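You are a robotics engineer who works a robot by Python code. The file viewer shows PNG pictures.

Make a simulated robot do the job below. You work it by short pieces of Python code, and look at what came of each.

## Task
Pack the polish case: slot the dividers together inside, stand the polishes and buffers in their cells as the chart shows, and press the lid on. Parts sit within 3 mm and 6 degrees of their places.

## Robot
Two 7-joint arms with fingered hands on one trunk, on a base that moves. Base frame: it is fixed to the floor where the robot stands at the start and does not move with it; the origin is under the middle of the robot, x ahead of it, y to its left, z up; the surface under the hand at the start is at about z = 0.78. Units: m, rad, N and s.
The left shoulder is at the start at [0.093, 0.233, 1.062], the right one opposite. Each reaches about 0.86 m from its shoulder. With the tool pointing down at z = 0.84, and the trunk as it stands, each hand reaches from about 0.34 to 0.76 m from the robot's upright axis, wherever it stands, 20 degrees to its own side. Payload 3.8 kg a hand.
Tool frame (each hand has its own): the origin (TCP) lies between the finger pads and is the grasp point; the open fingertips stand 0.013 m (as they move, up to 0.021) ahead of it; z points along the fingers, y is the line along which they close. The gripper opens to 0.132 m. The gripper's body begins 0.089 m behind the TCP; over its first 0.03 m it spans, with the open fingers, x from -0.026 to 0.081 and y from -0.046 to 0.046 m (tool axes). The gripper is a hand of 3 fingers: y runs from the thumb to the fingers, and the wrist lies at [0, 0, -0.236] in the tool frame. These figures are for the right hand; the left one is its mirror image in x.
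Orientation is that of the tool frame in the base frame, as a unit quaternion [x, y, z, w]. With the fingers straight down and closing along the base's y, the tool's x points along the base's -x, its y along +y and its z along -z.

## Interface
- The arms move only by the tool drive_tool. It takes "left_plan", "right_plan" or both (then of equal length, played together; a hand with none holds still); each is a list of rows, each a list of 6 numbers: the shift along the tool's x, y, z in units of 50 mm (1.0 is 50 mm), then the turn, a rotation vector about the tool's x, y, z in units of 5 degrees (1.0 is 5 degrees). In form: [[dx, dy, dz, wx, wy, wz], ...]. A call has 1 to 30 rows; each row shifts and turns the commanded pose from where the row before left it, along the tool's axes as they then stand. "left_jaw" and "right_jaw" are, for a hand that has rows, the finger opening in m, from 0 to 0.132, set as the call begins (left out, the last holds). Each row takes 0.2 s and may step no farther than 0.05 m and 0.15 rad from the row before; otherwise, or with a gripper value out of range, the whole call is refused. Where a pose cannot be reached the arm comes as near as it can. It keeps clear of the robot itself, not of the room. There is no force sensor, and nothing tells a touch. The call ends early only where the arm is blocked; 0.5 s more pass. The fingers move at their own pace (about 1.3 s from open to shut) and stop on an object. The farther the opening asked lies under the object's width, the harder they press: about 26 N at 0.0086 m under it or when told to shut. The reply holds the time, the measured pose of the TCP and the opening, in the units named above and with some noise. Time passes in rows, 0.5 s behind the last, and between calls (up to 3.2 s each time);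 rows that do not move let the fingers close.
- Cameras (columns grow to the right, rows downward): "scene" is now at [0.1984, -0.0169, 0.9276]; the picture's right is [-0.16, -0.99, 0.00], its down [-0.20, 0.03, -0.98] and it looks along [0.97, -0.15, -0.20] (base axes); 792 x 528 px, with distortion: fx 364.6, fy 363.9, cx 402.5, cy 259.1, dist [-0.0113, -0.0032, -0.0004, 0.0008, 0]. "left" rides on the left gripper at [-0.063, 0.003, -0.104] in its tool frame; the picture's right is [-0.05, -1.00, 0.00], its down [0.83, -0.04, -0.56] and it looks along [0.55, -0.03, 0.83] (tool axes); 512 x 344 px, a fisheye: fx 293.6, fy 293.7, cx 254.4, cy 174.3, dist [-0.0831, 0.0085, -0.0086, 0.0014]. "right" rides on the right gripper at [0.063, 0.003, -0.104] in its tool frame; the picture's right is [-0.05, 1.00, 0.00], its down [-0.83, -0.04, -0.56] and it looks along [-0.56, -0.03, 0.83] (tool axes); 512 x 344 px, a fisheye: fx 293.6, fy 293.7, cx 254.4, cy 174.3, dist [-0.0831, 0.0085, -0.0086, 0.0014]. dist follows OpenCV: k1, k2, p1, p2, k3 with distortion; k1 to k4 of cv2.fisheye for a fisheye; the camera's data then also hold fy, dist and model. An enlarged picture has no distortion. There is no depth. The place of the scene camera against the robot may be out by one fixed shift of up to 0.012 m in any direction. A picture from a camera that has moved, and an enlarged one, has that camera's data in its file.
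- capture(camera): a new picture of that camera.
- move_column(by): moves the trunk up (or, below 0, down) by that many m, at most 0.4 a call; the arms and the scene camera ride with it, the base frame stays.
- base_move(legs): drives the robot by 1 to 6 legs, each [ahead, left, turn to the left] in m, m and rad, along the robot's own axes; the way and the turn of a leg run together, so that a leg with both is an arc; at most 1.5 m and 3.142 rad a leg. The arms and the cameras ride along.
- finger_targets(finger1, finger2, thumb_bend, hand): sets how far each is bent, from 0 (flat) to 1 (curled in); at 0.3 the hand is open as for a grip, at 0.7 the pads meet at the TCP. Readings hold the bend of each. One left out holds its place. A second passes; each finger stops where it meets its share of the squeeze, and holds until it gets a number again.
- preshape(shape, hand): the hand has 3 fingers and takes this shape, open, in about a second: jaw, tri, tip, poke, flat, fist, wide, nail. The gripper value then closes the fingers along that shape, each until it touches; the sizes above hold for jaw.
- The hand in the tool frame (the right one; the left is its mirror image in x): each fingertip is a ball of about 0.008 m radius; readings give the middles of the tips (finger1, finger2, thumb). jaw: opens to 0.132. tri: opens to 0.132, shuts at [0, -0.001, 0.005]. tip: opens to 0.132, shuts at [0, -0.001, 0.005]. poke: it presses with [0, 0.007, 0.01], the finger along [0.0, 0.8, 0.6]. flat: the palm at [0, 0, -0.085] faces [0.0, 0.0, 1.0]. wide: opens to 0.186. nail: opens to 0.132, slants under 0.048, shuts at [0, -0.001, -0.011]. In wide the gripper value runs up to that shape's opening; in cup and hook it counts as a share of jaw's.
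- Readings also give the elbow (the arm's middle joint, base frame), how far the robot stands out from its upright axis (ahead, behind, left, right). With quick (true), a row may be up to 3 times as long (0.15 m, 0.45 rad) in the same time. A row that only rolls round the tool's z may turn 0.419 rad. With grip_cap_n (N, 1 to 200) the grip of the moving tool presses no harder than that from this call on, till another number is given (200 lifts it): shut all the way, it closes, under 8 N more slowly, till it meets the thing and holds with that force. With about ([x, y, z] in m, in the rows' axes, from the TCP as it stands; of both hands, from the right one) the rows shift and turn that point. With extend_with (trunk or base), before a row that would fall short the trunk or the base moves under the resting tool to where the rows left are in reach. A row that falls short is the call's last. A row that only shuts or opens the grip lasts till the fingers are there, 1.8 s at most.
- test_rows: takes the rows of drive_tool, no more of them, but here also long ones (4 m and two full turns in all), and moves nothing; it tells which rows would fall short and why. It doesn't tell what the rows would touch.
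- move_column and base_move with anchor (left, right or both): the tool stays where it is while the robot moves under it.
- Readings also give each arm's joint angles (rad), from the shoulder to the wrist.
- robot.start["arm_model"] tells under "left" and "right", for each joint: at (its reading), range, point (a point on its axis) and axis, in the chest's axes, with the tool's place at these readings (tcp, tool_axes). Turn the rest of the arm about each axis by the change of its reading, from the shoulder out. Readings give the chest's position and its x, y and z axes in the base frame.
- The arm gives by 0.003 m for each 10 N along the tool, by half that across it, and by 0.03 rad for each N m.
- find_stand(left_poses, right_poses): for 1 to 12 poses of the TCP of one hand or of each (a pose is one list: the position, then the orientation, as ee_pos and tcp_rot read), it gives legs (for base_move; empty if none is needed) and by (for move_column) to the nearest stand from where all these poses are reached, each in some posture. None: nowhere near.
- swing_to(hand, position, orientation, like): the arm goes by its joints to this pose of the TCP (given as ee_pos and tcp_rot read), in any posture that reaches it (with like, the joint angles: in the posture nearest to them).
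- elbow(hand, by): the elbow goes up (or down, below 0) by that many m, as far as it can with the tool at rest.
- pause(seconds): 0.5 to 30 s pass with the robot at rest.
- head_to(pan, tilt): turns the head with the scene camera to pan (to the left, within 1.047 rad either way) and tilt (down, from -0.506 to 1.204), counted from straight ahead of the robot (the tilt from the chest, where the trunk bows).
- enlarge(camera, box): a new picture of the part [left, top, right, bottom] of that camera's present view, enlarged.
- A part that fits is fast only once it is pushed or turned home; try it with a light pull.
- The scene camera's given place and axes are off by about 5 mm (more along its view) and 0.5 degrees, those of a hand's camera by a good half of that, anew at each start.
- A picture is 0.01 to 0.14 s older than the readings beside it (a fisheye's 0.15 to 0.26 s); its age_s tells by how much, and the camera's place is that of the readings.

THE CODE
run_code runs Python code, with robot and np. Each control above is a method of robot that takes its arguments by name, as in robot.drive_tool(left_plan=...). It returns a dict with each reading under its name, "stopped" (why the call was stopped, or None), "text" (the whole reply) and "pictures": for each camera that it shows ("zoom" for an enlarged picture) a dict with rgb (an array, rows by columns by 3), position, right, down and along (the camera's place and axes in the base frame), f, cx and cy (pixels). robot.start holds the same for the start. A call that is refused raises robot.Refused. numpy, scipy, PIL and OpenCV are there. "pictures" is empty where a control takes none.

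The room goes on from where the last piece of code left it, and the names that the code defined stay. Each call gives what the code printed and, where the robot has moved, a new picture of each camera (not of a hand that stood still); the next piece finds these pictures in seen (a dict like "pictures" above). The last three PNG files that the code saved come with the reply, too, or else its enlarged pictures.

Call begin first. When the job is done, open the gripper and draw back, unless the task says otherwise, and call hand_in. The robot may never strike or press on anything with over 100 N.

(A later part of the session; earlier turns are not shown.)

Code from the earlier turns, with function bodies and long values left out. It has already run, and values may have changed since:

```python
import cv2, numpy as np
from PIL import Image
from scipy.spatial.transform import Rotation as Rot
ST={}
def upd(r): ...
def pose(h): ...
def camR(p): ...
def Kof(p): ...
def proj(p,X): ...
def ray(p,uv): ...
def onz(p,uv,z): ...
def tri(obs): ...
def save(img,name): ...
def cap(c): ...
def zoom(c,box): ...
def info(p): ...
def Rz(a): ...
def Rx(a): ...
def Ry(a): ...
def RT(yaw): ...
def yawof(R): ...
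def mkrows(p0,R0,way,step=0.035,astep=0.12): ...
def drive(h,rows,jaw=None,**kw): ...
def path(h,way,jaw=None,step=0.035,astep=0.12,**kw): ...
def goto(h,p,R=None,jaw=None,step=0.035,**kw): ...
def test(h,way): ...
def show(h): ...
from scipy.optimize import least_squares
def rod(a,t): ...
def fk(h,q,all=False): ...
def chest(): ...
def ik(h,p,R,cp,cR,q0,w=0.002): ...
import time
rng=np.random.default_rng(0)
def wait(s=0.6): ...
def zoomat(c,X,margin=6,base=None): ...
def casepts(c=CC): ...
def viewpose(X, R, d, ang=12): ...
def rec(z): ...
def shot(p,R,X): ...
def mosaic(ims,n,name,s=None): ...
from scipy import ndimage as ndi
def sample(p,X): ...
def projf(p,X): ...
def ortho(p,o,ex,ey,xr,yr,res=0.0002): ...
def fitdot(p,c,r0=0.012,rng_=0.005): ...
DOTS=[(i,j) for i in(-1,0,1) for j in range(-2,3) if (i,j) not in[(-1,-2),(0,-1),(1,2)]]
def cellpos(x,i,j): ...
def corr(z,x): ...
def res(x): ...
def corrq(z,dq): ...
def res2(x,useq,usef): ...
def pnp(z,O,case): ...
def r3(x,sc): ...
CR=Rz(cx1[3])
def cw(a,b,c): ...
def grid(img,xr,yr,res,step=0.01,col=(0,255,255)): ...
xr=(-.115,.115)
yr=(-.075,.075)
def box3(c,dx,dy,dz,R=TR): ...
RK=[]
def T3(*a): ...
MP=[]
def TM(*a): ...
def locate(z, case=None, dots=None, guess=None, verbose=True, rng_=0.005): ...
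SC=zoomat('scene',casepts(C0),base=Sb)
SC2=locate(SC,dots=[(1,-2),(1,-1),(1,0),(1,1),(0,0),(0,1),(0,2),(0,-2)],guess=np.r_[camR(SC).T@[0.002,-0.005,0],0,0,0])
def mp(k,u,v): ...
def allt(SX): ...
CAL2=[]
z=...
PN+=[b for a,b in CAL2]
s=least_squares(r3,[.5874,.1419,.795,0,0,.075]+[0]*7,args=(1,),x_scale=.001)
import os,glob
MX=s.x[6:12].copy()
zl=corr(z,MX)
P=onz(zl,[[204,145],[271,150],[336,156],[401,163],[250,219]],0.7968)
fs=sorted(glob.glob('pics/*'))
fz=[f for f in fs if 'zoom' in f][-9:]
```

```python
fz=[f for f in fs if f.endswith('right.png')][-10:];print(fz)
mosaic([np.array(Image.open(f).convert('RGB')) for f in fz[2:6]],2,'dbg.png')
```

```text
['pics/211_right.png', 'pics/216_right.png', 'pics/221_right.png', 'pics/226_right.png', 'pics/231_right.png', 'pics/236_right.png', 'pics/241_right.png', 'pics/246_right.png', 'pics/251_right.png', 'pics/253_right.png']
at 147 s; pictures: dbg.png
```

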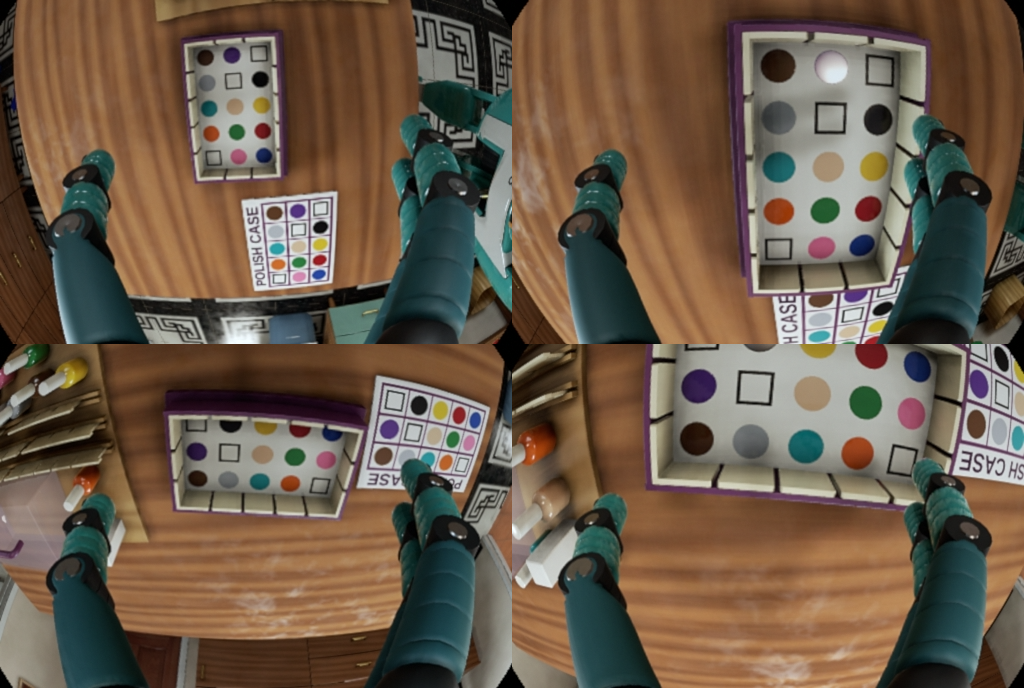

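```python
K_=0.03795/0.039
O=np.array([ortho(z,cw(0,0,0.0348),CR[:,1],CR[:,0],(-.11,.11),(-.07,.07),0.0001) for z in PN[:12]])
TOP=np.median(O,0); G=TOP[...,1]
def crossings(prof,x0,res,thr):
    s=prof-thr;i=np.where(s[:-1]*s[1:]<0)[0]; return (x0+res*(i+s[i]/(s[i]-s[i+1])))*1000*K_
for name,prof,x0 in[('near liner',G[100:120].mean(0),-.11),('far liner',G[1280:1300].mean(0),-.11),('right liner',G[:,112:132].mean(1),-.07),('left liner',G[:,2068:2088].mean(1),-.07)]:
    print(name,crossings(prof,x0,1e-4,130).round(2))
RG=TOP[...,2]-TOP[...,1]
print('outer',crossings(RG[600:800].mean(0),-.11,1e-4,5).round(2),crossings(RG[:,1000:1200].mean(1),-.07,1e-4,5).round(2))
print('inner',crossings(G[600:800].mean(0),-.11,1e-4,185).round(2),crossings(G[:,1000:1200].mean(1),-.07,1e-4,190).round(2))
PT=0.03795;DR=0.01273*K_;HW=0.0348*K_
def hcap(): 
    b=cap('right'); return b
def hzoom(X,margin=6,base=None):
    z=corr(zoomat('right',X,margin,base),MX); z['tcp']=pose('right'); return z
class Fr:
    def __init__(s,t,R): s.t=np.array(t,float);s.R=np.array(R,float)
    def __call__(s,X): return s.t+np.array(X,float)@s.R.T
    def inv(s,X): return (np.array(X,float)-s.t)@s.R
    def mod(s,x): return Fr(s.t+s.R@x[:3],s.R@Rot.from_rotvec(x[3:6]).as_matrix())
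    def __mul__(s,o): return Fr(s(o.t),s.R@o.R)
    @property
    def I(s): return Fr(-s.t@s.R,s.R.T)
    def __repr__(s): return 't=%s rpy=%s'%((s.t*1000).round(2),Rot.from_matrix(s.R).as_euler('xyz',degrees=True).round(2))
def fitdotF(p,F,c,w0):
    c=np.array(c,float);r0=DR
    for w in (w0,0.0015,0.001):
        th=np.linspace(0,2*np.pi,72,endpoint=False); rs=np.arange(r0-w,r0+w,0.00005)
        d=np.c_[np.cos(th),np.sin(th),0*th]
        S=sample(p,F(c+rs[None,:,None]*d[:,None,:]))
        G=np.linalg.norm(ndi.gaussian_filter1d(S,5,axis=1,order=1,mode='nearest'),axis=2)
        E=(c+rs[G.argmax(1)][:,None]*d)[:,:2]
        s=least_squares(lambda x:np.linalg.norm(E-x[:2],axis=1)-r0,c[:2],loss='cauchy',f_scale=0.00015,x_scale=0.001)
        c[:2]=s.x
    return c,np.mean(np.abs(s.fun)<0.0002)
def findcase(zs,F0,w=0.004,dots=None,fmin=0.6,verbose=True):
    if isinstance(zs,dict): zs=[zs]
    F=F0
    for it in range(2):
        O=[]
        for z in zs:
            for (i,j) in (DOTS if dots is None else dots):
                c=np.array([i*PT,j*PT,0]);uv=projf(z,F(c))[0]
                if not(0<uv[0]<z['rgb'].shape[1] and 0<uv[1]<z['rgb'].shape[0]): continue
                c2,f=fitdotF(z,F,c,w if it==0 else 0.0015)
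                if f>fmin: O.append((z,c,projf(z,F(c2))[0]))
        if len(O)<2: print('FEW DOTS',len(O)); return None
        f=lambda x:np.r_[np.concatenate([projf(z,F0.mod(x)(c))[0]-uv for z,c,uv in O])/0.1,x[:3]/[.005,.005,.002],x[3:]/[.002,.002,.02]]
        s=least_squares(f,np.zeros(6),x_scale=.001,loss='soft_l1');F=F0.mod(s.x)
    F.n=len(O);F.e=np.sqrt(np.mean(s.fun[:-6]**2))*0.1
    if verbose: print('case n=%d e=%.2fpx'%(F.n,F.e),F)
    return F
CF=Fr([0.5389,0.1634,0.7968],Rz(2.4))
def cbox(F=None,zs=(0,0.04)): 
    F=CF if F is None else F
    return F([[a*0.066,b*0.104,z] for a in(-1,1) for b in(-1,1) for z in zs])
Fs=[]
for yaw in(94,184):
    R=RT(yaw)@Ry(15);goto('right',viewpose(CF.t,R,0.28),R);wait(0.8);z=hzoom(cbox());Fs.append(findcase(z,CF))
```

```text
near liner [-97.37 -58.54 -54.37 -20.76 -16.81  16.88  20.79  54.63  58.66  97.43]
far liner [-97.42 -58.56 -54.38 -20.83 -16.79  16.87  20.88  54.68  58.61  97.47]
right liner [-59.43 -20.81 -16.56  16.89  21.04  59.43]
left liner [-59.54 -20.74 -16.83  16.98  20.92  59.53]
outer [-102.22  -97.67  -73.54  -58.32   57.58   58.24   59.22   75.2    97.63  102.06] [-64.58 -59.72  59.83  64.56]
inner [-96.94 -93.07  93.34  97.02] [-58.95 -54.26  55.71  58.91]
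case n=12 e=0.03px t=[538.62 161.94 795.81] rpy=[-0.05 -0.04  2.2 ]
case n=11 e=0.06px t=[538.54 162.28 796.26] rpy=[ 0.02 -0.04  2.27]
at 155 s; pictures: scene, right, 257_zoom.png, 261_zoom.png
```

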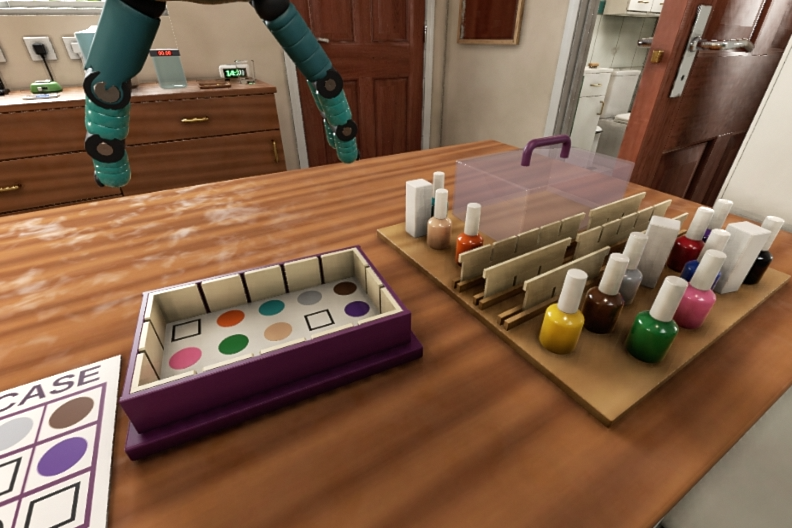

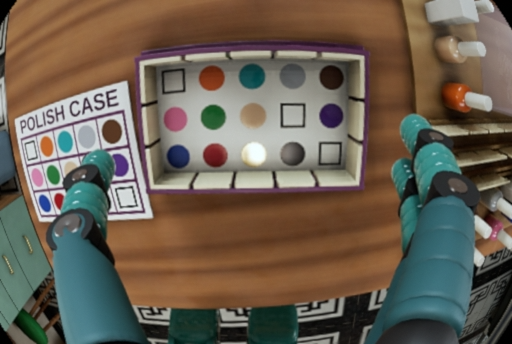

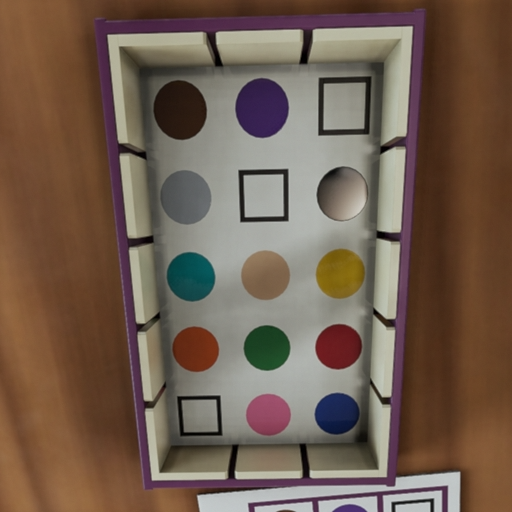

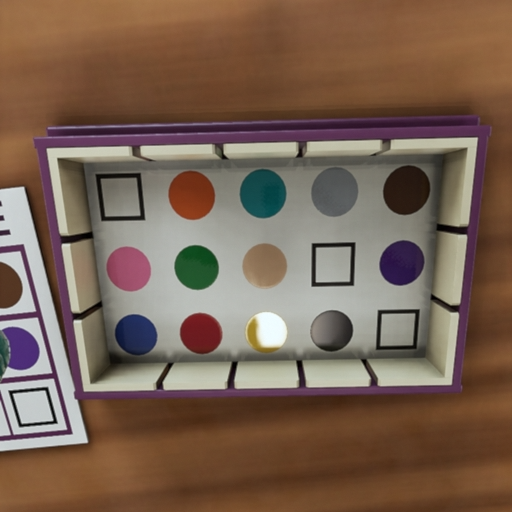

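```python
CF=Fr([0.5386,0.1621,0.7965],Rz(2.25))
def settle(h,p,R=None,tol=0.0007,n=3,**kw):
    for i in range(n):
        q,Rq=pose(h); R_=Rq if R is None else R
        if np.linalg.norm(q-p)<tol and np.linalg.norm(Rot.from_matrix(Rq.T@R_).as_rotvec())<0.004: break
        r=goto(h,p,R_,**kw)
        if r.get('stopped'): break
    return pose(h)
R=RT(182.25)
p=CF([-0.0645-0.033,0.008,0.027])
goto('right',p+[0,0,0.07],R,jaw=0.003);settle('right',p+[0,0,0.07],R)
goto('right',p,R,step=0.015);settle('right',p,R);show('right')
goto('right',CF([-0.0645-0.017,0.008,0.027]),R,step=0.003);wait();show('right')
z=hzoom(cbox());findcase(z,CF)
zoomat('scene',cbox(zs=(-0.02,0.07)),margin=30);
```

```text
right t 161.7 [0.4409 0.1669 0.8237] yaw -177.25 z [ 0.0042 -0.0099 -0.9999] gap 0.0026 q [1.656, 0.668, -1.581, 1.897, -1.717, 1.271, -0.023] elb [0.4164, -0.1122, 1.1518]
right t 163.8 [0.4548 0.1679 0.8238] yaw -178.17 z [-0.0041  0.0059 -1.    ] gap 0.0027 q [1.648, 0.674, -1.571, 1.845, -1.696, 1.258, -0.072] elb [0.4181, -0.1182, 1.1523]
case n=10 e=0.03px t=[537.72 162.19 795.95] rpy=[-0.04  0.04  2.28]
at 164 s; pictures: scene, right, 274_zoom.png, 276_zoom.png
```

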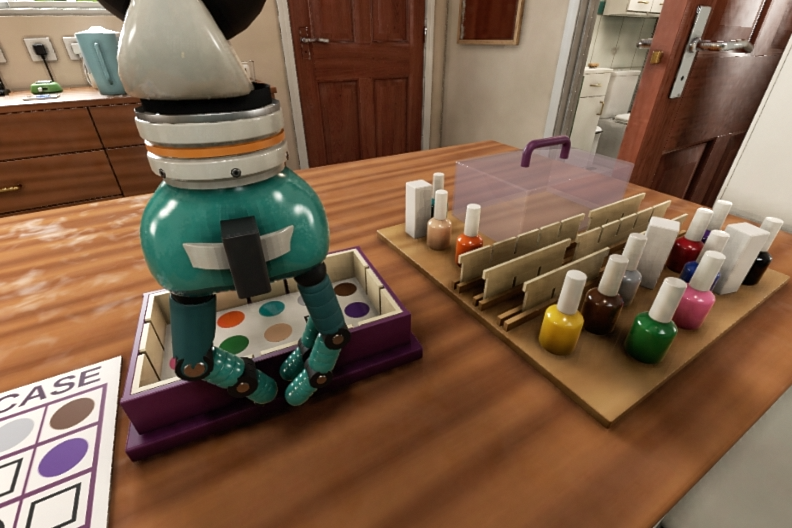

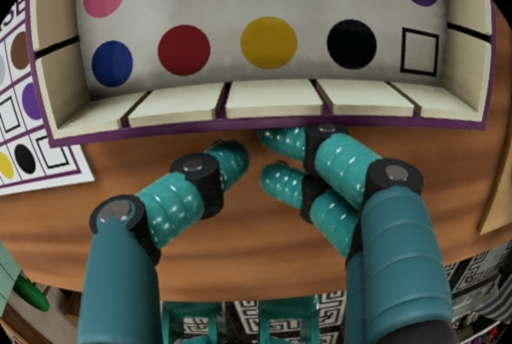

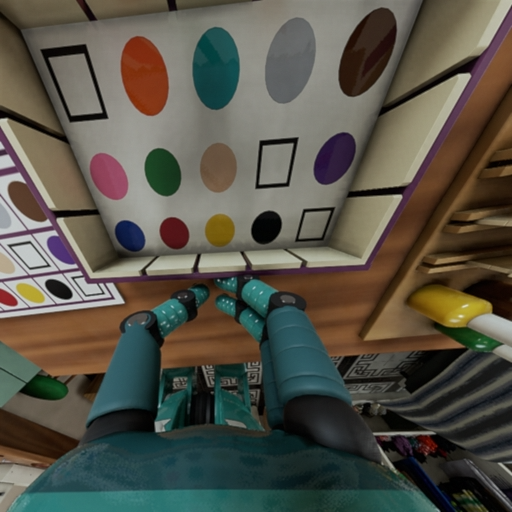

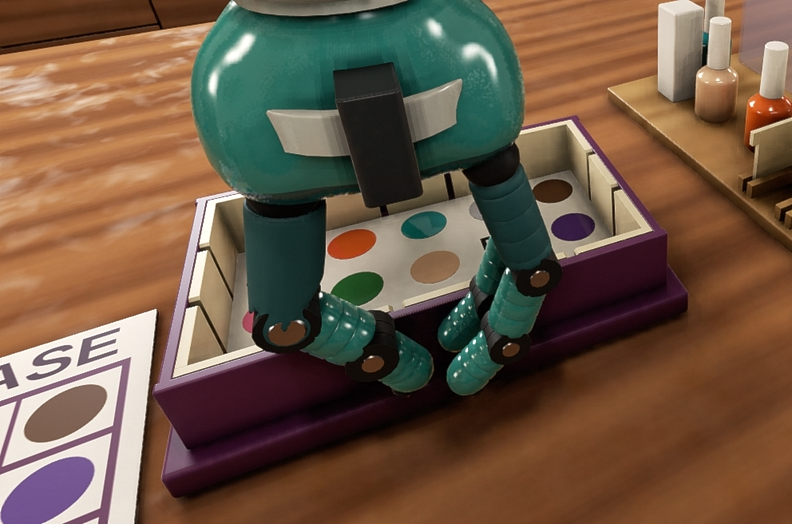

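```python
def rel(h,d,step=0.003,**kw):
    p,R=pose(h); return goto(h,p+np.array(d,float),R,step=step,**kw)
rel('right',[0.003,0,0],step=0.0015);wait();show('right');print(ST['right_fingertips'])
z=hzoom(cbox());F=findcase(z,CF)
```

```text
right t 165.1 [0.4537 0.167  0.8233] yaw -178.17 z [-0.0101  0.0038 -0.9999] gap 0.0028 q [1.646, 0.67, -1.569, 1.836, -1.689, 1.26, -0.077] elb [0.4175, -0.1145, 1.1532]
[[0.0117, 0.0093, 0.0043], [-0.0124, 0.0106, 0.0055], [0.0, -0.0107, 0.0039]]
case n=10 e=0.03px t=[538.02 161.47 795.98] rpy=[-0.06  0.09  2.31]
at 165 s; pictures: scene, 281_zoom.png
```

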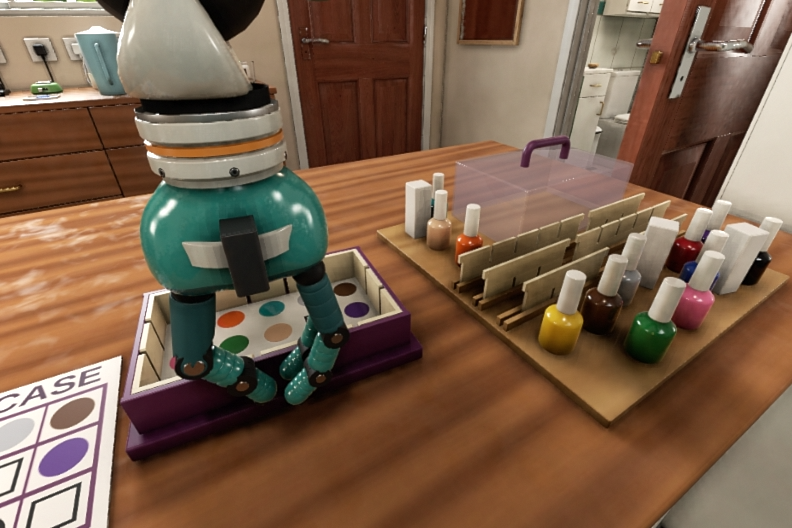

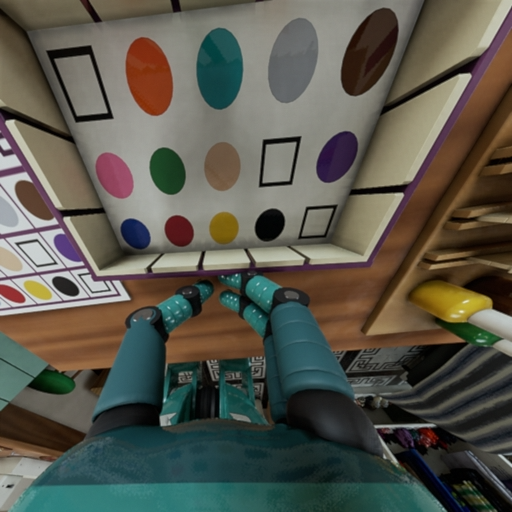

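```python
rel('right',[0.005,0,0],step=0.002);wait();show('right');print(ST['right_fingertips'])
z=hzoom(cbox());F=findcase(z,CF)
```

```text
right t 166.6 [0.4612 0.1671 0.8236] yaw -178.28 z [-0.0081  0.0059 -1.    ] gap 0.0026 q [1.646, 0.668, -1.567, 1.817, -1.682, 1.26, -0.094] elb [0.4174, -0.1124, 1.1556]
[[0.0116, 0.0083, 0.0047], [-0.0124, 0.0106, 0.0055], [0.0, -0.0107, 0.0039]]
case n=10 e=0.04px t=[543.62 163.74 796.79] rpy=[-0.1   0.03  2.76]
at 167 s; pictures: scene, right, 286_zoom.png
```

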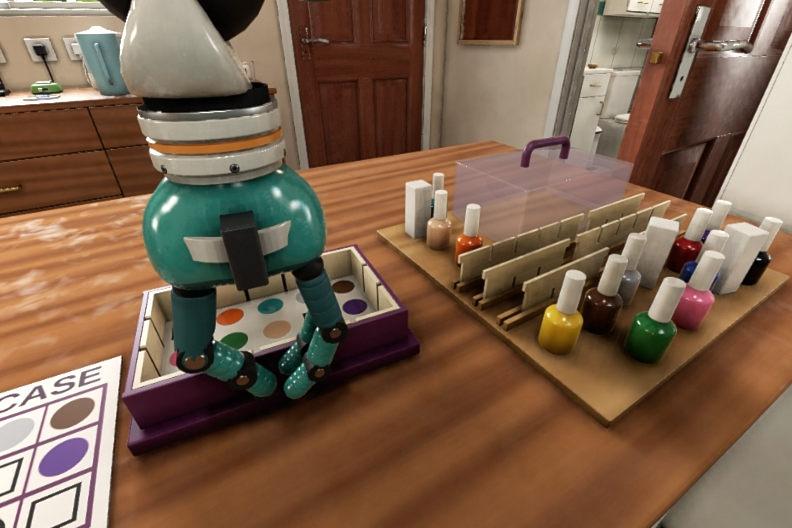

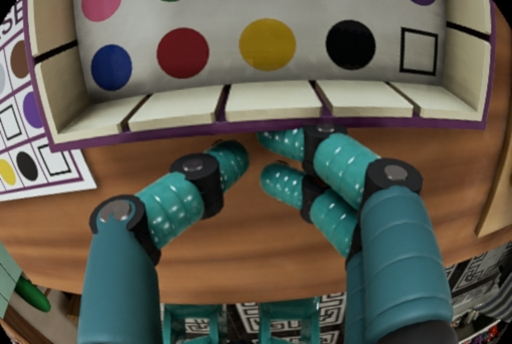

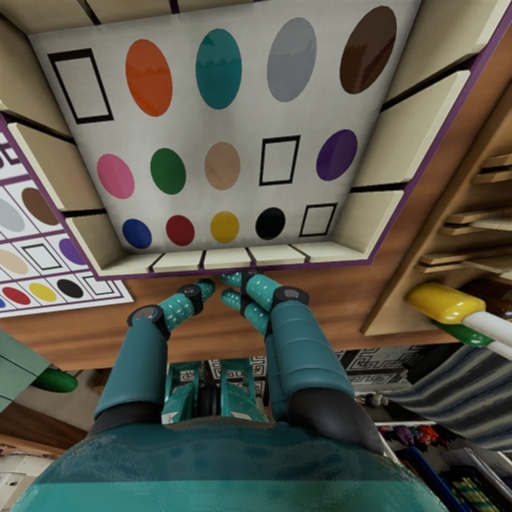

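```python
rel('right',[0.010,-0.001,0],step=0.0025);wait()
z=hzoom(cbox());CF=findcase(z,Fr([0.5536,0.1635,0.7965],Rz(3.5)),w=0.005)
p,R=pose('right');path('right',[(p+[-0.01,0,0],R,0.005),(p+[-0.01,0,0.08],R,0.02),([0.555,0.16,0.93],RT(183))]);wait();show('right')
def raw(h,d,w=(0,0,0),n=1,extra=0,**kw):
    p,R=pose(h); row=[float(v) for v in list(R.T@np.array(d,float)/0.05/n)+list(R.T@np.array(w,float)/5/n)]
    return drive(h,[row]*n+[[0.]*6]*extra,**kw)
def tl(h='right'):
    p,R=pose(h);return np.r_[p*1000,np.degrees(Rot.from_matrix(R@RT(183).T).as_rotvec())].round(2)
print(tl())
for d in [(0,0,0),(0,0,0),(.001,0,0),(.001,0,0),(.001,0,0),(0,0,0),(-.001,0,0),(-.001,0,0),(-.001,0,0),(0,.001,0),(0,.001,0),(0,-.001,0),(0,-.001,0),(0,0,-.002),(0,0,-.002),(0,0,-.002),(0,0,-.01),(0,0,.016)]:
    raw('right',d);a=tl();wait(0.5);print(np.array(d)*1000,a,tl())
```

```text
case n=11 e=0.04px t=[551.48 162.65 797.39] rpy=[-0.05  0.09  3.69]
right t 171.3 [0.5604 0.1584 0.9308] yaw -176.91 z [ 0.0079  0.0022 -1.    ] gap 0.0026 q [1.798, 0.684, -1.442, 1.499, -1.466, 1.426, -0.449] elb [0.4206, -0.1036, 1.2058]
[560.4  158.4  930.8    0.13  -0.46   0.09]
[0 0 0] [560.3  158.4  930.8    0.13  -0.46   0.09] [560.3  158.3  930.7    0.13  -0.46   0.09]
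[0 0 0] [560.3  158.3  930.7    0.13  -0.46   0.09] [560.3  158.4  930.7    0.13  -0.46   0.09]
[1. 0. 0.] [562.4  159.1  930.7    0.12  -0.34   0.21] [562.4  159.1  930.9    0.24  -0.34   0.21]
[1. 0. 0.] [562.4  159.1  930.9    0.24  -0.34   0.21] [562.4  159.   930.9    0.24  -0.34   0.21]
[1. 0. 0.] [563.8  160.1  929.8    0.24  -0.34   0.21] [563.6  160.2  929.8    0.24  -0.34   0.21]
[0 0 0] [563.6  160.1  929.8    0.24  -0.34   0.21] [563.6  160.1  929.8    0.24  -0.34   0.21]
[-1.  0.  0.] [563.1  160.3  931.6    0.24  -0.34   0.21] [563.2  160.3  931.8    0.24  -0.34   0.21]
[-1.  0.  0.] [562.5  159.4  931.4    0.24  -0.34   0.21] [562.6  159.3  931.5    0.24  -0.34   0.21]
[-1.  0.  0.] [561.6  162.   930.8    0.24  -0.34   0.21] [561.7  161.9  930.9    0.24  -0.34   0.21]
[0. 1. 0.] [559.6  161.7  932.1    0.24  -0.34   0.21] [559.5  161.6  931.9    0.24  -0.34   0.21]
[0. 1. 0.] [560.1  161.5  929.9    0.24  -0.34   0.21] [560.1  161.6  930.     0.24  -0.57   0.09]
[ 0. -1.  0.] [560.   161.6  930.     0.24  -0.57   0.09] [560.   161.6  930.     0.24  -0.57   0.09]
[ 0. -1.  0.] [559.3  162.1  931.6    0.24  -0.57   0.09] [559.3  162.   931.5    0.24  -0.57   0.09]
[ 0.  0. -2.] [560.   161.2  929.3    0.24  -0.57   0.09] [559.9  161.2  929.2    0.24  -0.57   0.09]
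[ 0.  0. -2.] [559.4  160.7  928.1    0.24  -0.57   0.09] [559.8  161.4  927.2    0.24  -0.57   0.09]
[ 0.  0. -2.] [558.4  160.   925.1    0.24  -0.57   0.09] [558.4  159.9  925.1    0.24  -0.57   0.09]
[  0.   0. -10.] [558.2  161.8  915.4    0.24  -0.57   0.09] [558.1  161.6  915.1    0.24  -0.57   0.09]
[ 0.  0. 16.] [560.   161.1  932.3    0.24  -0.57   0.09] [560.1  161.3  932.4    0.24  -0.57   0.09]
at 189 s; pictures: scene, right, 291_zoom.png
```

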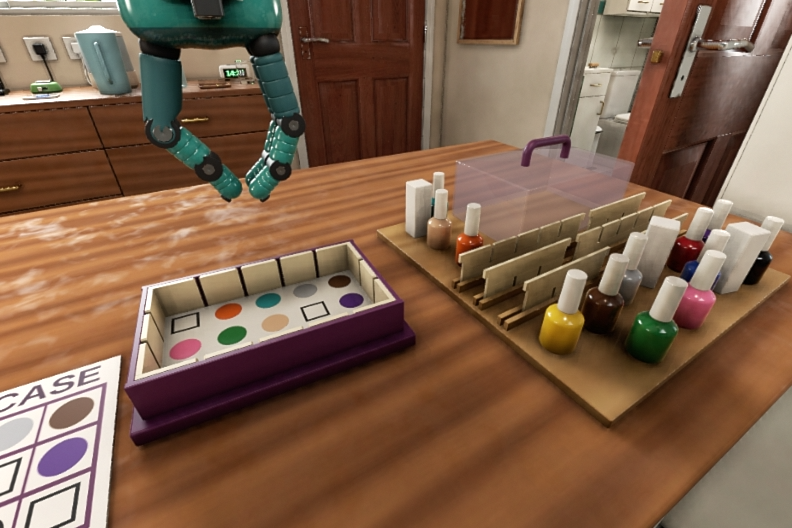

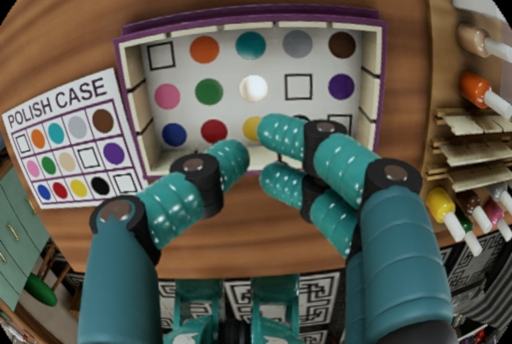

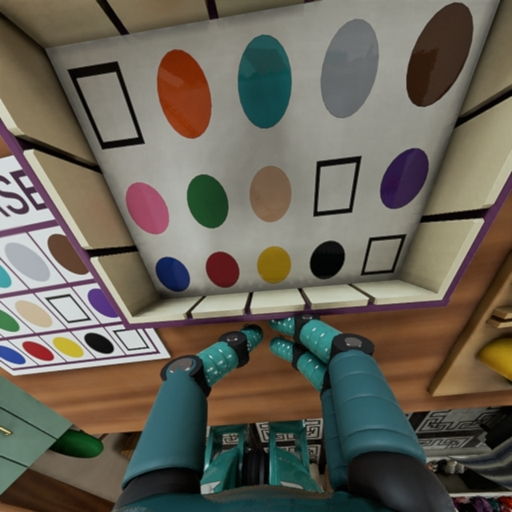

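```python
import datetime;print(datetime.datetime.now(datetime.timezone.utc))
CMD={'right':[np.array([0.5603,0.1608,0.9312]),pose('right')[1]],'left':list(pose('left'))}
def sync(h='right',g=1.0):
    p,R=pose(h);c=CMD[h];c[0]=c[0]+g*(p-c[0]);c[1]=Rot.from_rotvec(g*Rot.from_matrix(R@c[1].T).as_rotvec()).as_matrix()@c[1]
def mv(way,h='right',jaw=None,step=0.035,astep=0.12,hold=0,g=0,**kw):
    c=CMD[h];rows=mkrows(c[0],c[1],way,step,astep)+[[0.]*6]*hold
    r=drive(h,rows,jaw,**kw)
    if r.get('stopped'): sync(h);raise RuntimeError('stopped: '+str(r['stopped']))
    c[0]=np.array(way[-1][0],float)
    for w in way:
        if w[1] is not None: c[1]=w[1]
    if g: sync(h,g)
    return r
def err(h='right'):
    p,R=pose(h);c=CMD[h];return np.r_[(p-c[0])*1000,np.degrees(Rot.from_matrix(R@c[1].T).as_rotvec())].round(2)
P0=np.array([0.55,0.16,0.90]);R0=RT(183)
t0=time.time()
for mode in('plain','slow','dither'):
    E=[]
    for k in range(5):
        d=rng.normal(size=3);d[2]=abs(d[2]);d*=0.03/np.linalg.norm(d)
        way=[(P0+d,R0),(P0+[0,0,0.01],R0)]
        if mode=='plain': way+=[(P0,R0)]
        if mode=='slow': way+=[(P0,R0,0.001)]
        if mode=='dither': way+=[(P0+np.array([np.cos(a),np.sin(a),np.cos(a*1.3)])*0.003*(1-i/12),R0) for i,a in enumerate(np.arange(13)*2.2)]
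        mv(way,hold=1);z=hzoom(cbox());F=findcase(z,CF,verbose=False)
        e=err();true=(F.I(pose('right')[0])-CF.I(P0))*1000
        E.append(np.r_[e,true])
    E=np.array(E);print(mode);print(E.round(2));print(E.std(0).round(2))
print(time.time()-t0)
```

```text
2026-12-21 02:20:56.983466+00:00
plain
[[-1.2   1.5   1.4  -0.01  0.34  0.21 -0.73  1.72  2.51]
 [-0.8   1.7   0.9  -0.01  0.34  0.21 -0.48  1.41  1.55]
 [-1.1  -1.    1.1  -0.01  0.34  0.21 -0.38 -1.05  1.88]
 [-1.3  -1.5   1.6  -0.01  0.34  0.21 -1.2  -2.82  2.22]
 [-1.   -3.5   1.   -0.01  0.34  0.21  1.05 -2.83  1.93]]
[0.17 1.95 0.26 0.   0.   0.   0.76 1.97 0.33]
FEW DOTS 1
Traceback (most recent call last):
  File "code36", line 28, in <module>
    e=err();true=(F.I(pose('right')[0])-CF.I(P0))*1000
                  ^^^
AttributeError: 'NoneType' object has no attribute 'I'
at 205 s; pictures: scene, right, 351_zoom.png, 354_zoom.png, 357_zoom.png
```

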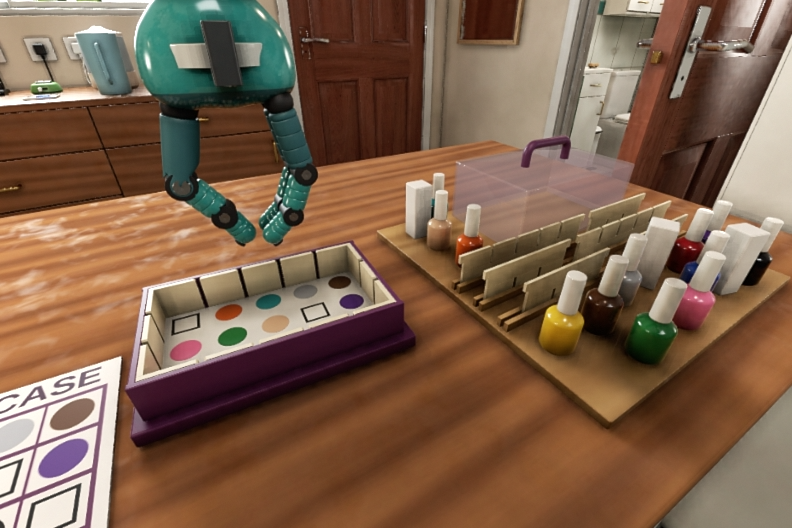

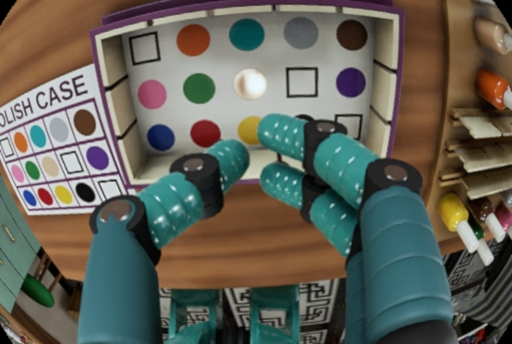

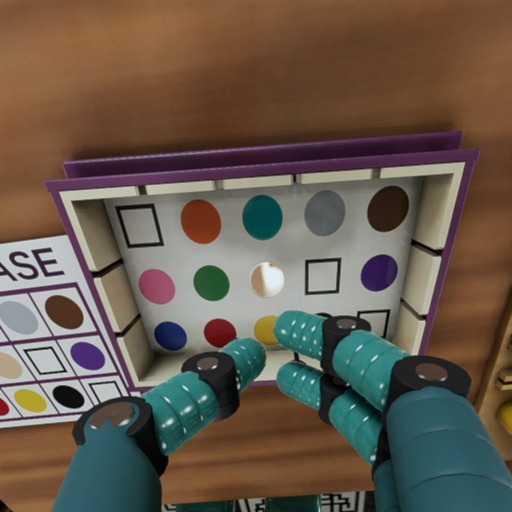

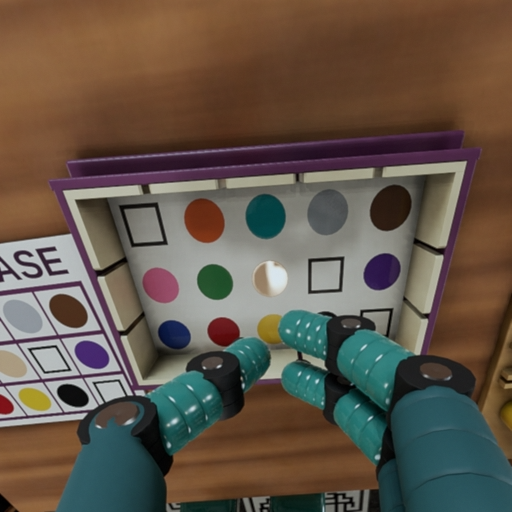

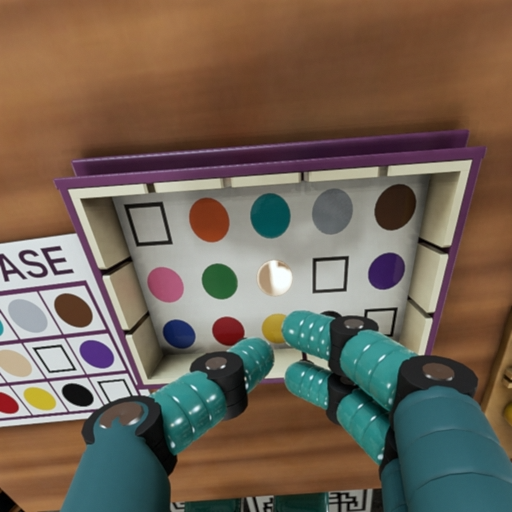

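```python
print(err(),z['age_s'],ST['chest position'],ST['robot x, y, heading'])
for (i,j) in DOTS:
    c=np.array([i*PT,j*PT,0]);c2,f=fitdotF(z,CF,c,0.004);print(i,j,((c2-c)*1000).round(2),round(f,2),end=' | ')
wait();print(err());z=hzoom(cbox());F=findcase(z,CF)
save(np.vstack([ortho(z,CF.t,CF.R[:,1],CF.R[:,0],xr,yr,0.0004)]),'o.png')
```

```text
[-1.7  -1.8   0.3  -0.01  0.34  0.21] 0.206 [0.06, 0.2017, 1.1641] [0.0594, 0.1995, -0.004]
-1 -1 [ 1.47 -0.61  0.  ] 0.36 | -1 0 [ 1.66 -1.53  0.  ] 0.53 | -1 1 [ 1.43 -1.91  0.  ] 0.39 | -1 2 [ 1.7  -2.58  0.  ] 0.35 | 0 -2 [ 1.34 -0.11  0.  ] 0.38 | 0 0 [ 1.37 -0.69  0.  ] 0.4 | 0 1 [ 1.42 -1.68  0.  ] 0.46 | 0 2 [ 1.09 -2.25  0.  ] 0.57 | 1 -2 [ 0.92 -0.53  0.  ] 0.4 | 1 -1 [ 0.68 -0.83  0.  ] 0.76 | 1 0 [ 0.86 -1.35  0.  ] 0.4 | 1 1 [ 0.83 -1.69  0.  ] 0.53 | [-1.8  -1.9   0.4  -0.01  0.34  0.21]
case n=9 e=0.04px t=[552.29 162.31 795.96] rpy=[-0.06  0.01  3.72]
at 206 s; pictures: scene, o.png
```

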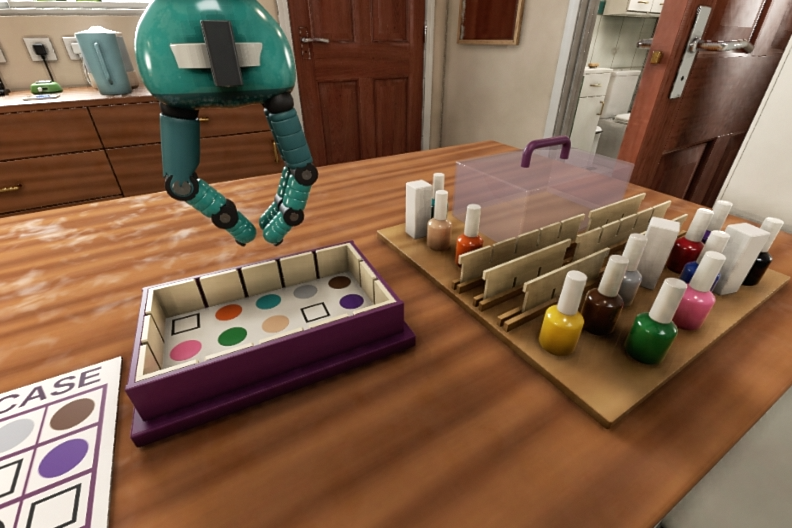

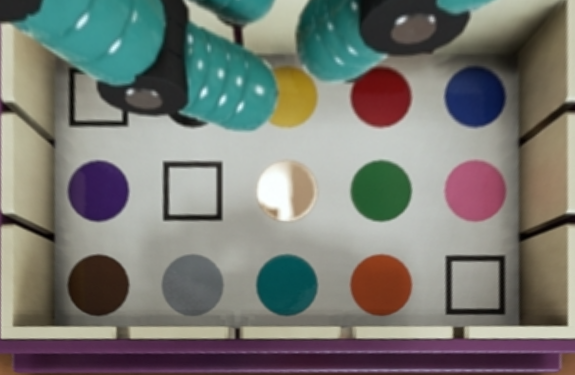

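```python
def fitdotF(p,F,c,w0,tol=0.0002):
    c=np.array(c,float);r0=DR
    th=np.linspace(0,2*np.pi,60,endpoint=False);d=np.c_[np.cos(th),np.sin(th),0*th]
    for w in ((w0,0.0015) if w0>0.0016 else (w0,)):
        rs=np.arange(r0-w,r0+w,0.00005)
        S=sample(p,F(c+rs[None,:,None]*d[:,None,:]))
        G=np.linalg.norm(ndi.gaussian_filter1d(S,5,axis=1,order=1,mode='nearest'),axis=2)
        E=(c+rs[G.argmax(1)][:,None]*d)[:,:2]
        s=least_squares(lambda x:np.linalg.norm(E-x[:2],axis=1)-r0,c[:2],loss='cauchy',f_scale=tol*0.75,x_scale=0.001)
        c[:2]=s.x
    return c,np.mean(np.abs(s.fun)<tol)
def sample(p,X):
    sh=X.shape[:-1]; uv=projf(p,X.reshape(-1,3))
    if '_f' not in p: p['_f']=[np.ascontiguousarray(p['rgb'][...,c]).astype(np.float32) for c in range(3)]
    out=np.stack([ndi.map_coordinates(p['_f'][c],[uv[:,1],uv[:,0]],order=1,mode='constant') for c in range(3)],-1)
    return out.reshape(*sh,3)
def findcase(zs,F0,w=0.004,dots=None,fmin=0.6,verbose=True):
    if isinstance(zs,dict): zs=[zs]
    F=F0
    for it,(ww,tol) in enumerate([(w,0.0005),(0.0015,0.0003),(0.001,0.0002)]):
        O=[]
        for z in zs:
            for (i,j) in (DOTS if dots is None else dots):
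                c=np.array([i*PT,j*PT,0]);uv=projf(z,F(c))[0]
                if not(0<uv[0]<z['rgb'].shape[1] and 0<uv[1]<z['rgb'].shape[0]): continue
                c2,f=fitdotF(z,F,c,ww,tol)
                if f>fmin: O.append((z,c,projf(z,F(c2))[0]))
        if len(O)<2: print('FEW DOTS',len(O)); return None
        f=lambda x:np.r_[np.concatenate([projf(z,F0.mod(x)(c))[0]-uv for z,c,uv in O])/0.1,x[:3]/[.005,.005,.002],x[3:]/[.002,.002,.02]]
        s=least_squares(f,np.zeros(6),x_scale=.001,loss='soft_l1');F=F0.mod(s.x)
    F.n=len(O);F.e=np.sqrt(np.mean(s.fun[:-6]**2))*0.1
    if verbose: print('case n=%d e=%.2fpx'%(F.n,F.e),F)
    return F
CF=Fr([0.552,0.1625,0.7965],Rz(3.7))
t0=time.time()
for mode in('plain','slow','dither'):
    E=[]
    for k in range(5):
        d=rng.normal(size=3);d[2]=abs(d[2]);d*=0.03/np.linalg.norm(d)
        way=[(P0+d,R0),(P0+[0,0,0.01],R0)]
        if mode=='plain': way+=[(P0,R0)]
        if mode=='slow': way+=[(P0,R0,0.001)]
        if mode=='dither': way+=[(P0+np.array([np.cos(a),np.sin(a),np.cos(a*1.3)])*0.003*(1-i/12),R0) for i,a in enumerate(np.arange(13)*2.2)]
        mv(way);wait(1.0);z=hzoom(cbox());F=findcase(z,CF,verbose=False)
        e=err();true=(F.I(pose('right')[0])-CF.I(P0))*1000
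        E.append(np.r_[e,true])
    E=np.array(E);print(mode);print(E.round(2));print(E.std(0).round(2))
print(time.time()-t0);save(z['rgb'][::4,::4],'o.png')
```

```text
plain
[[-0.7   0.4   1.   -0.01  0.34  0.21 -0.11 -0.99  0.57]
 [-1.   -1.5  -0.3  -0.01  0.34  0.21 -1.02 -2.57  0.24]
 [-1.4   0.1  -1.2  -0.01  0.34  0.21 -1.31 -0.56 -1.15]
 [-0.1   0.6  -0.4  -0.01  0.34  0.21 -0.65  0.12 -1.  ]
 [ 2.1  -0.7  -0.7  -0.01  0.34  0.21  3.42 -2.2  -0.56]]
[1.24 0.78 0.73 0.   0.   0.   1.73 1.   0.68]
slow
[[-0.2  -1.1   0.6  -0.01  0.34  0.21 -0.22 -2.39 -0.24]
 [-0.2   0.    0.6  -0.01  0.34  0.21  0.5  -1.16  0.05]
 [-1.1  -0.8   1.   -0.01  0.34  0.21 -0.37 -2.05  0.89]
 [-1.2   0.1   0.4  -0.01  0.34  0.21 -1.01 -0.62  1.15]
 [-1.1  -0.3  -0.3  -0.01  0.34  0.21 -1.07 -1.23 -0.38]]
[0.46 0.46 0.43 0.   0.   0.   0.58 0.64 0.62]
dither
[[-1.2  -0.9   1.3  -0.01  0.34  0.21 -0.47 -1.31  1.85]
 [ 0.6  -1.7   0.2  -0.01  0.34  0.21  0.91 -2.33 -0.27]
 [-0.5  -0.8   1.5  -0.01  0.34  0.21  0.95 -2.2   0.79]
 [-0.4  -0.9   1.8  -0.01  0.34  0.21  0.98 -2.35  1.05]
 [-0.9  -0.8   1.   -0.01  0.34  0.21  0.51 -2.13  0.31]]
[0.61 0.34 0.55 0.   0.   0.   0.55 0.39 0.71]
192.28740859031677
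at 255 s; pictures: scene, o.png
```

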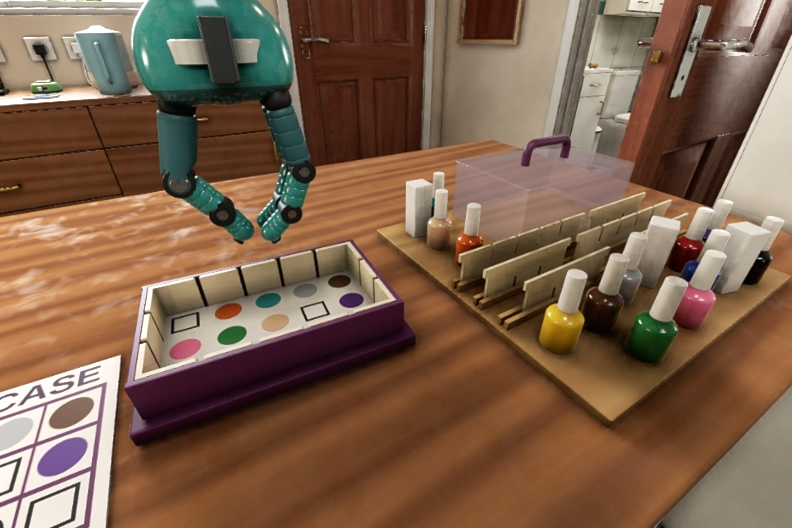

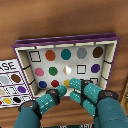

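```python
MP0,RK0=MP,RK
MP=[corr(z,MX) for z in MP0];RK=[corr(z,MX) for z in RK0]
_,SX,e=pnp(SC,SC2['O'],[0.58733,0.14216,0.7965,4.33,PT,PT]);print(SX*1000)
for k,v in allt(SX).items(): print(k,v)
DV={'LA':(T3((0,62,222),(1,214,477),(4,435,336)),T3((4,40,353),(3,347,342),(2,202,381))),
'S2':(T3((0,84,297),(1,284,472),(4,441,273)),T3((0,357,282),(1,272,197),(4,170,286))),
'S1':(T3((0,134,361),(4,411,201)),T3((0,392,347),(1,357,142),(4,117,217))),
'LB':(T3((0,384,279),(1,271,159),(3,478,270)),T3((2,253,18),(3,42,294))),
'S3':(T3((3,381,200),(2,351,408)),T3((2,348,105),(3,87,217))),
'S4':(T3((3,318,346),(2,198,358)),T3((2,160,32),(3,66,359)))}
for k,(a,b) in DV.items():
    d=a[0]-b[0];print(k,'len %.1f'%(1000*np.linalg.norm(d)),'yaw %.2f'%np.degrees(np.arctan2(-d[0],d[1])),(a[0]+b[0])/2)
for k,u,v in[(2,69,621),(2,477,603),(2,479,869),(2,82,880),(7,919,911),(7,609,921),(7,544,725),(7,951,709)]: print(onz(*mp(k,u,v),0.877),end='')
mv([([0.55,0.1,0.99],RT(150)),([0.62,-0.15,0.99],RT(97))],jaw=0.05)
upd(robot.move_column(by=-0.045));sync();show('right');print(ST['chest position'])
print(test('right',[([0.657,-0.232,0.96],RT(97)),([0.657,-0.232,0.9],RT(97)),([0.703,-0.226,0.91],RT(97)),([0.703,-0.226,0.96],RT(97))]))
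```

```text
[ 1.1854 -2.2158  4.1162  3.0111  2.2641  0.218 ]
yellow (array([ 0.4309, -0.0657,  0.865 ]), [0.5, 0.1, 0.5])
brown (array([ 0.4356, -0.118 ,  0.8658]), [0.4, 0.2, 0.5])
green (array([ 0.3924, -0.1278,  0.8654]), [0.4, 0.4, 0.4])
orange (array([ 0.5806, -0.0664,  0.8655]), [0.5, 0.7, 0.9])
beige (array([ 0.6345, -0.0547,  0.8651]), [0.1, 0.8, 0.9])
bufmid (array([ 0.4703, -0.2288,  0.8648]), [0.8, 0.6, 1.3])
buffar (array([ 0.6763, -0.044 ,  0.8642]), [0.5, 0.4, 0.7])
handle (array([ 0.6579, -0.2321,  0.9044]), [0.5, 0.1, 0.5])
lid1 (array([ 0.5769, -0.1351,  0.8748]), [0.9, 0.5, 1.0])
lid2 (array([ 0.7115, -0.1181,  0.8753]), [1.8, 0.8, 1.1])
lid3 (array([ 0.6033, -0.3462,  0.8756]), [0.6, 0.5, 1.1])
S2 (array([ 0.5043, -0.0319,  0.8329]), [1.0, 0.5, 1.3])
tray (array([0.7095, 0.0049, 0.7899]), [0.5, 1.0, 0.7])
LA len 204.3 yaw 8.44 [ 0.5538 -0.1266  0.8337]
S2 len 127.2 yaw 8.12 [ 0.5135 -0.0953  0.8354]
S1 len 127.4 yaw 8.30 [ 0.4819 -0.1181  0.8347]
LB len 205.0 yaw 8.39 [ 0.5396 -0.273   0.8335]
S3 len 127.1 yaw 8.52 [ 0.5065 -0.2865  0.835 ]
S4 len 126.7 yaw 8.19 [ 0.5793 -0.3039  0.8352]
[[ 0.7117 -0.1184  0.877 ]][[ 0.7384 -0.3283  0.877 ]][[ 0.6031 -0.3462  0.877 ]][[ 0.5768 -0.1355  0.877 ]][[ 0.711  -0.1177  0.877 ]][[ 0.7378 -0.3277  0.877 ]][[ 0.6034 -0.3448  0.877 ]][[ 0.5773 -0.1357  0.877 ]]right t 259.4 [ 0.6207 -0.1489  0.9492] yaw 97.22 z [-0.0013 -0.0015 -1.    ] gap 0.049 q [1.684, 1.3, -1.072, 1.431, -1.504, 1.695, 0.401] elb [0.3521, -0.2733, 1.1473]
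[0.0881, 0.2012, 1.1138]
every row is in reach
right fingertips at the last pose, as now bent (base frame): [[0.671, -0.243, 0.953], [0.668, -0.219, 0.953], [0.736, -0.223, 0.954]]
at 259 s; pictures: scene, right, left
```

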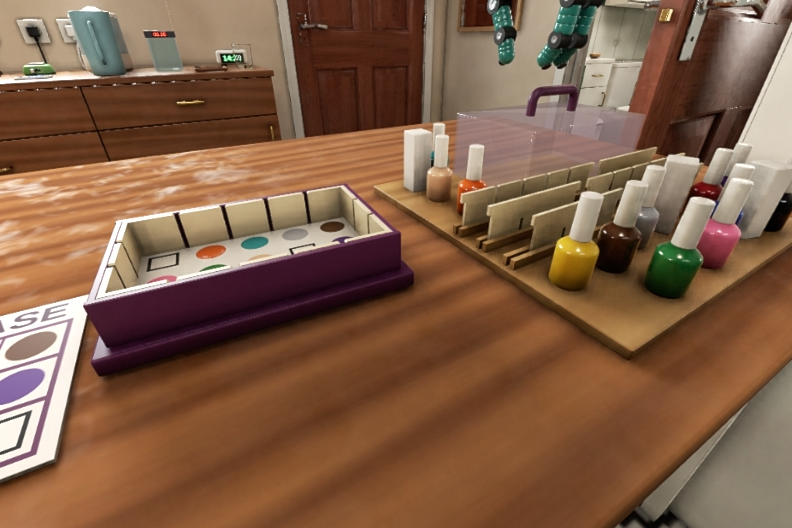

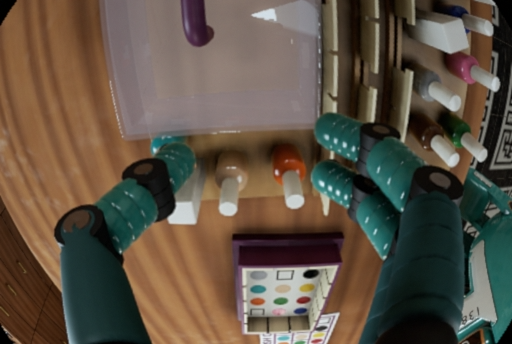

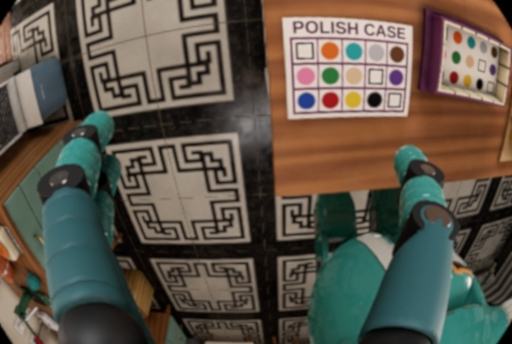

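```python
LH=np.array([0.6574,-0.2319,0.904]);RL=RT(97.2)
mv([(LH+[0,0,0.045],RL)],jaw=0.04,step=0.025);wait();print(err())
def correct(p,R=None,h='right',n=2,tol=0.0008):
    # shift the command so that the reading comes to p,R
    for i in range(n):
        q,Rq=pose(h);c=CMD[h];dR=np.eye(3) if R is None else R@Rq.T
        if np.linalg.norm(q-p)<tol and np.linalg.norm(Rot.from_matrix(dR).as_rotvec())<0.004: break
        mv([(c[0]+p-q,dR@c[1],0.001)],h);wait(0.5)
    CMD[h][0]=np.array(p,float)
    if R is not None: CMD[h][1]=R
correct(LH+[0,0,0.045],RL)
mv([(LH+[0,0,0.012],RL,0.01),(LH+[0,0,0.003],RL,0.002)]);wait();print(err())
a=hzoom(box3(LH,0.04,0.05,0.01));b=corr(zoomat('scene',box3(LH,0.04,0.05,0.035)),SX);mosaic([a,b],2,'o.png')
```

```text
[-0.7   0.   -2.5  -0.09  0.08  0.02]
[ 0.1   1.6   1.2  -0.09  0.08  0.02]
at 267 s; pictures: scene, right, o.png
```

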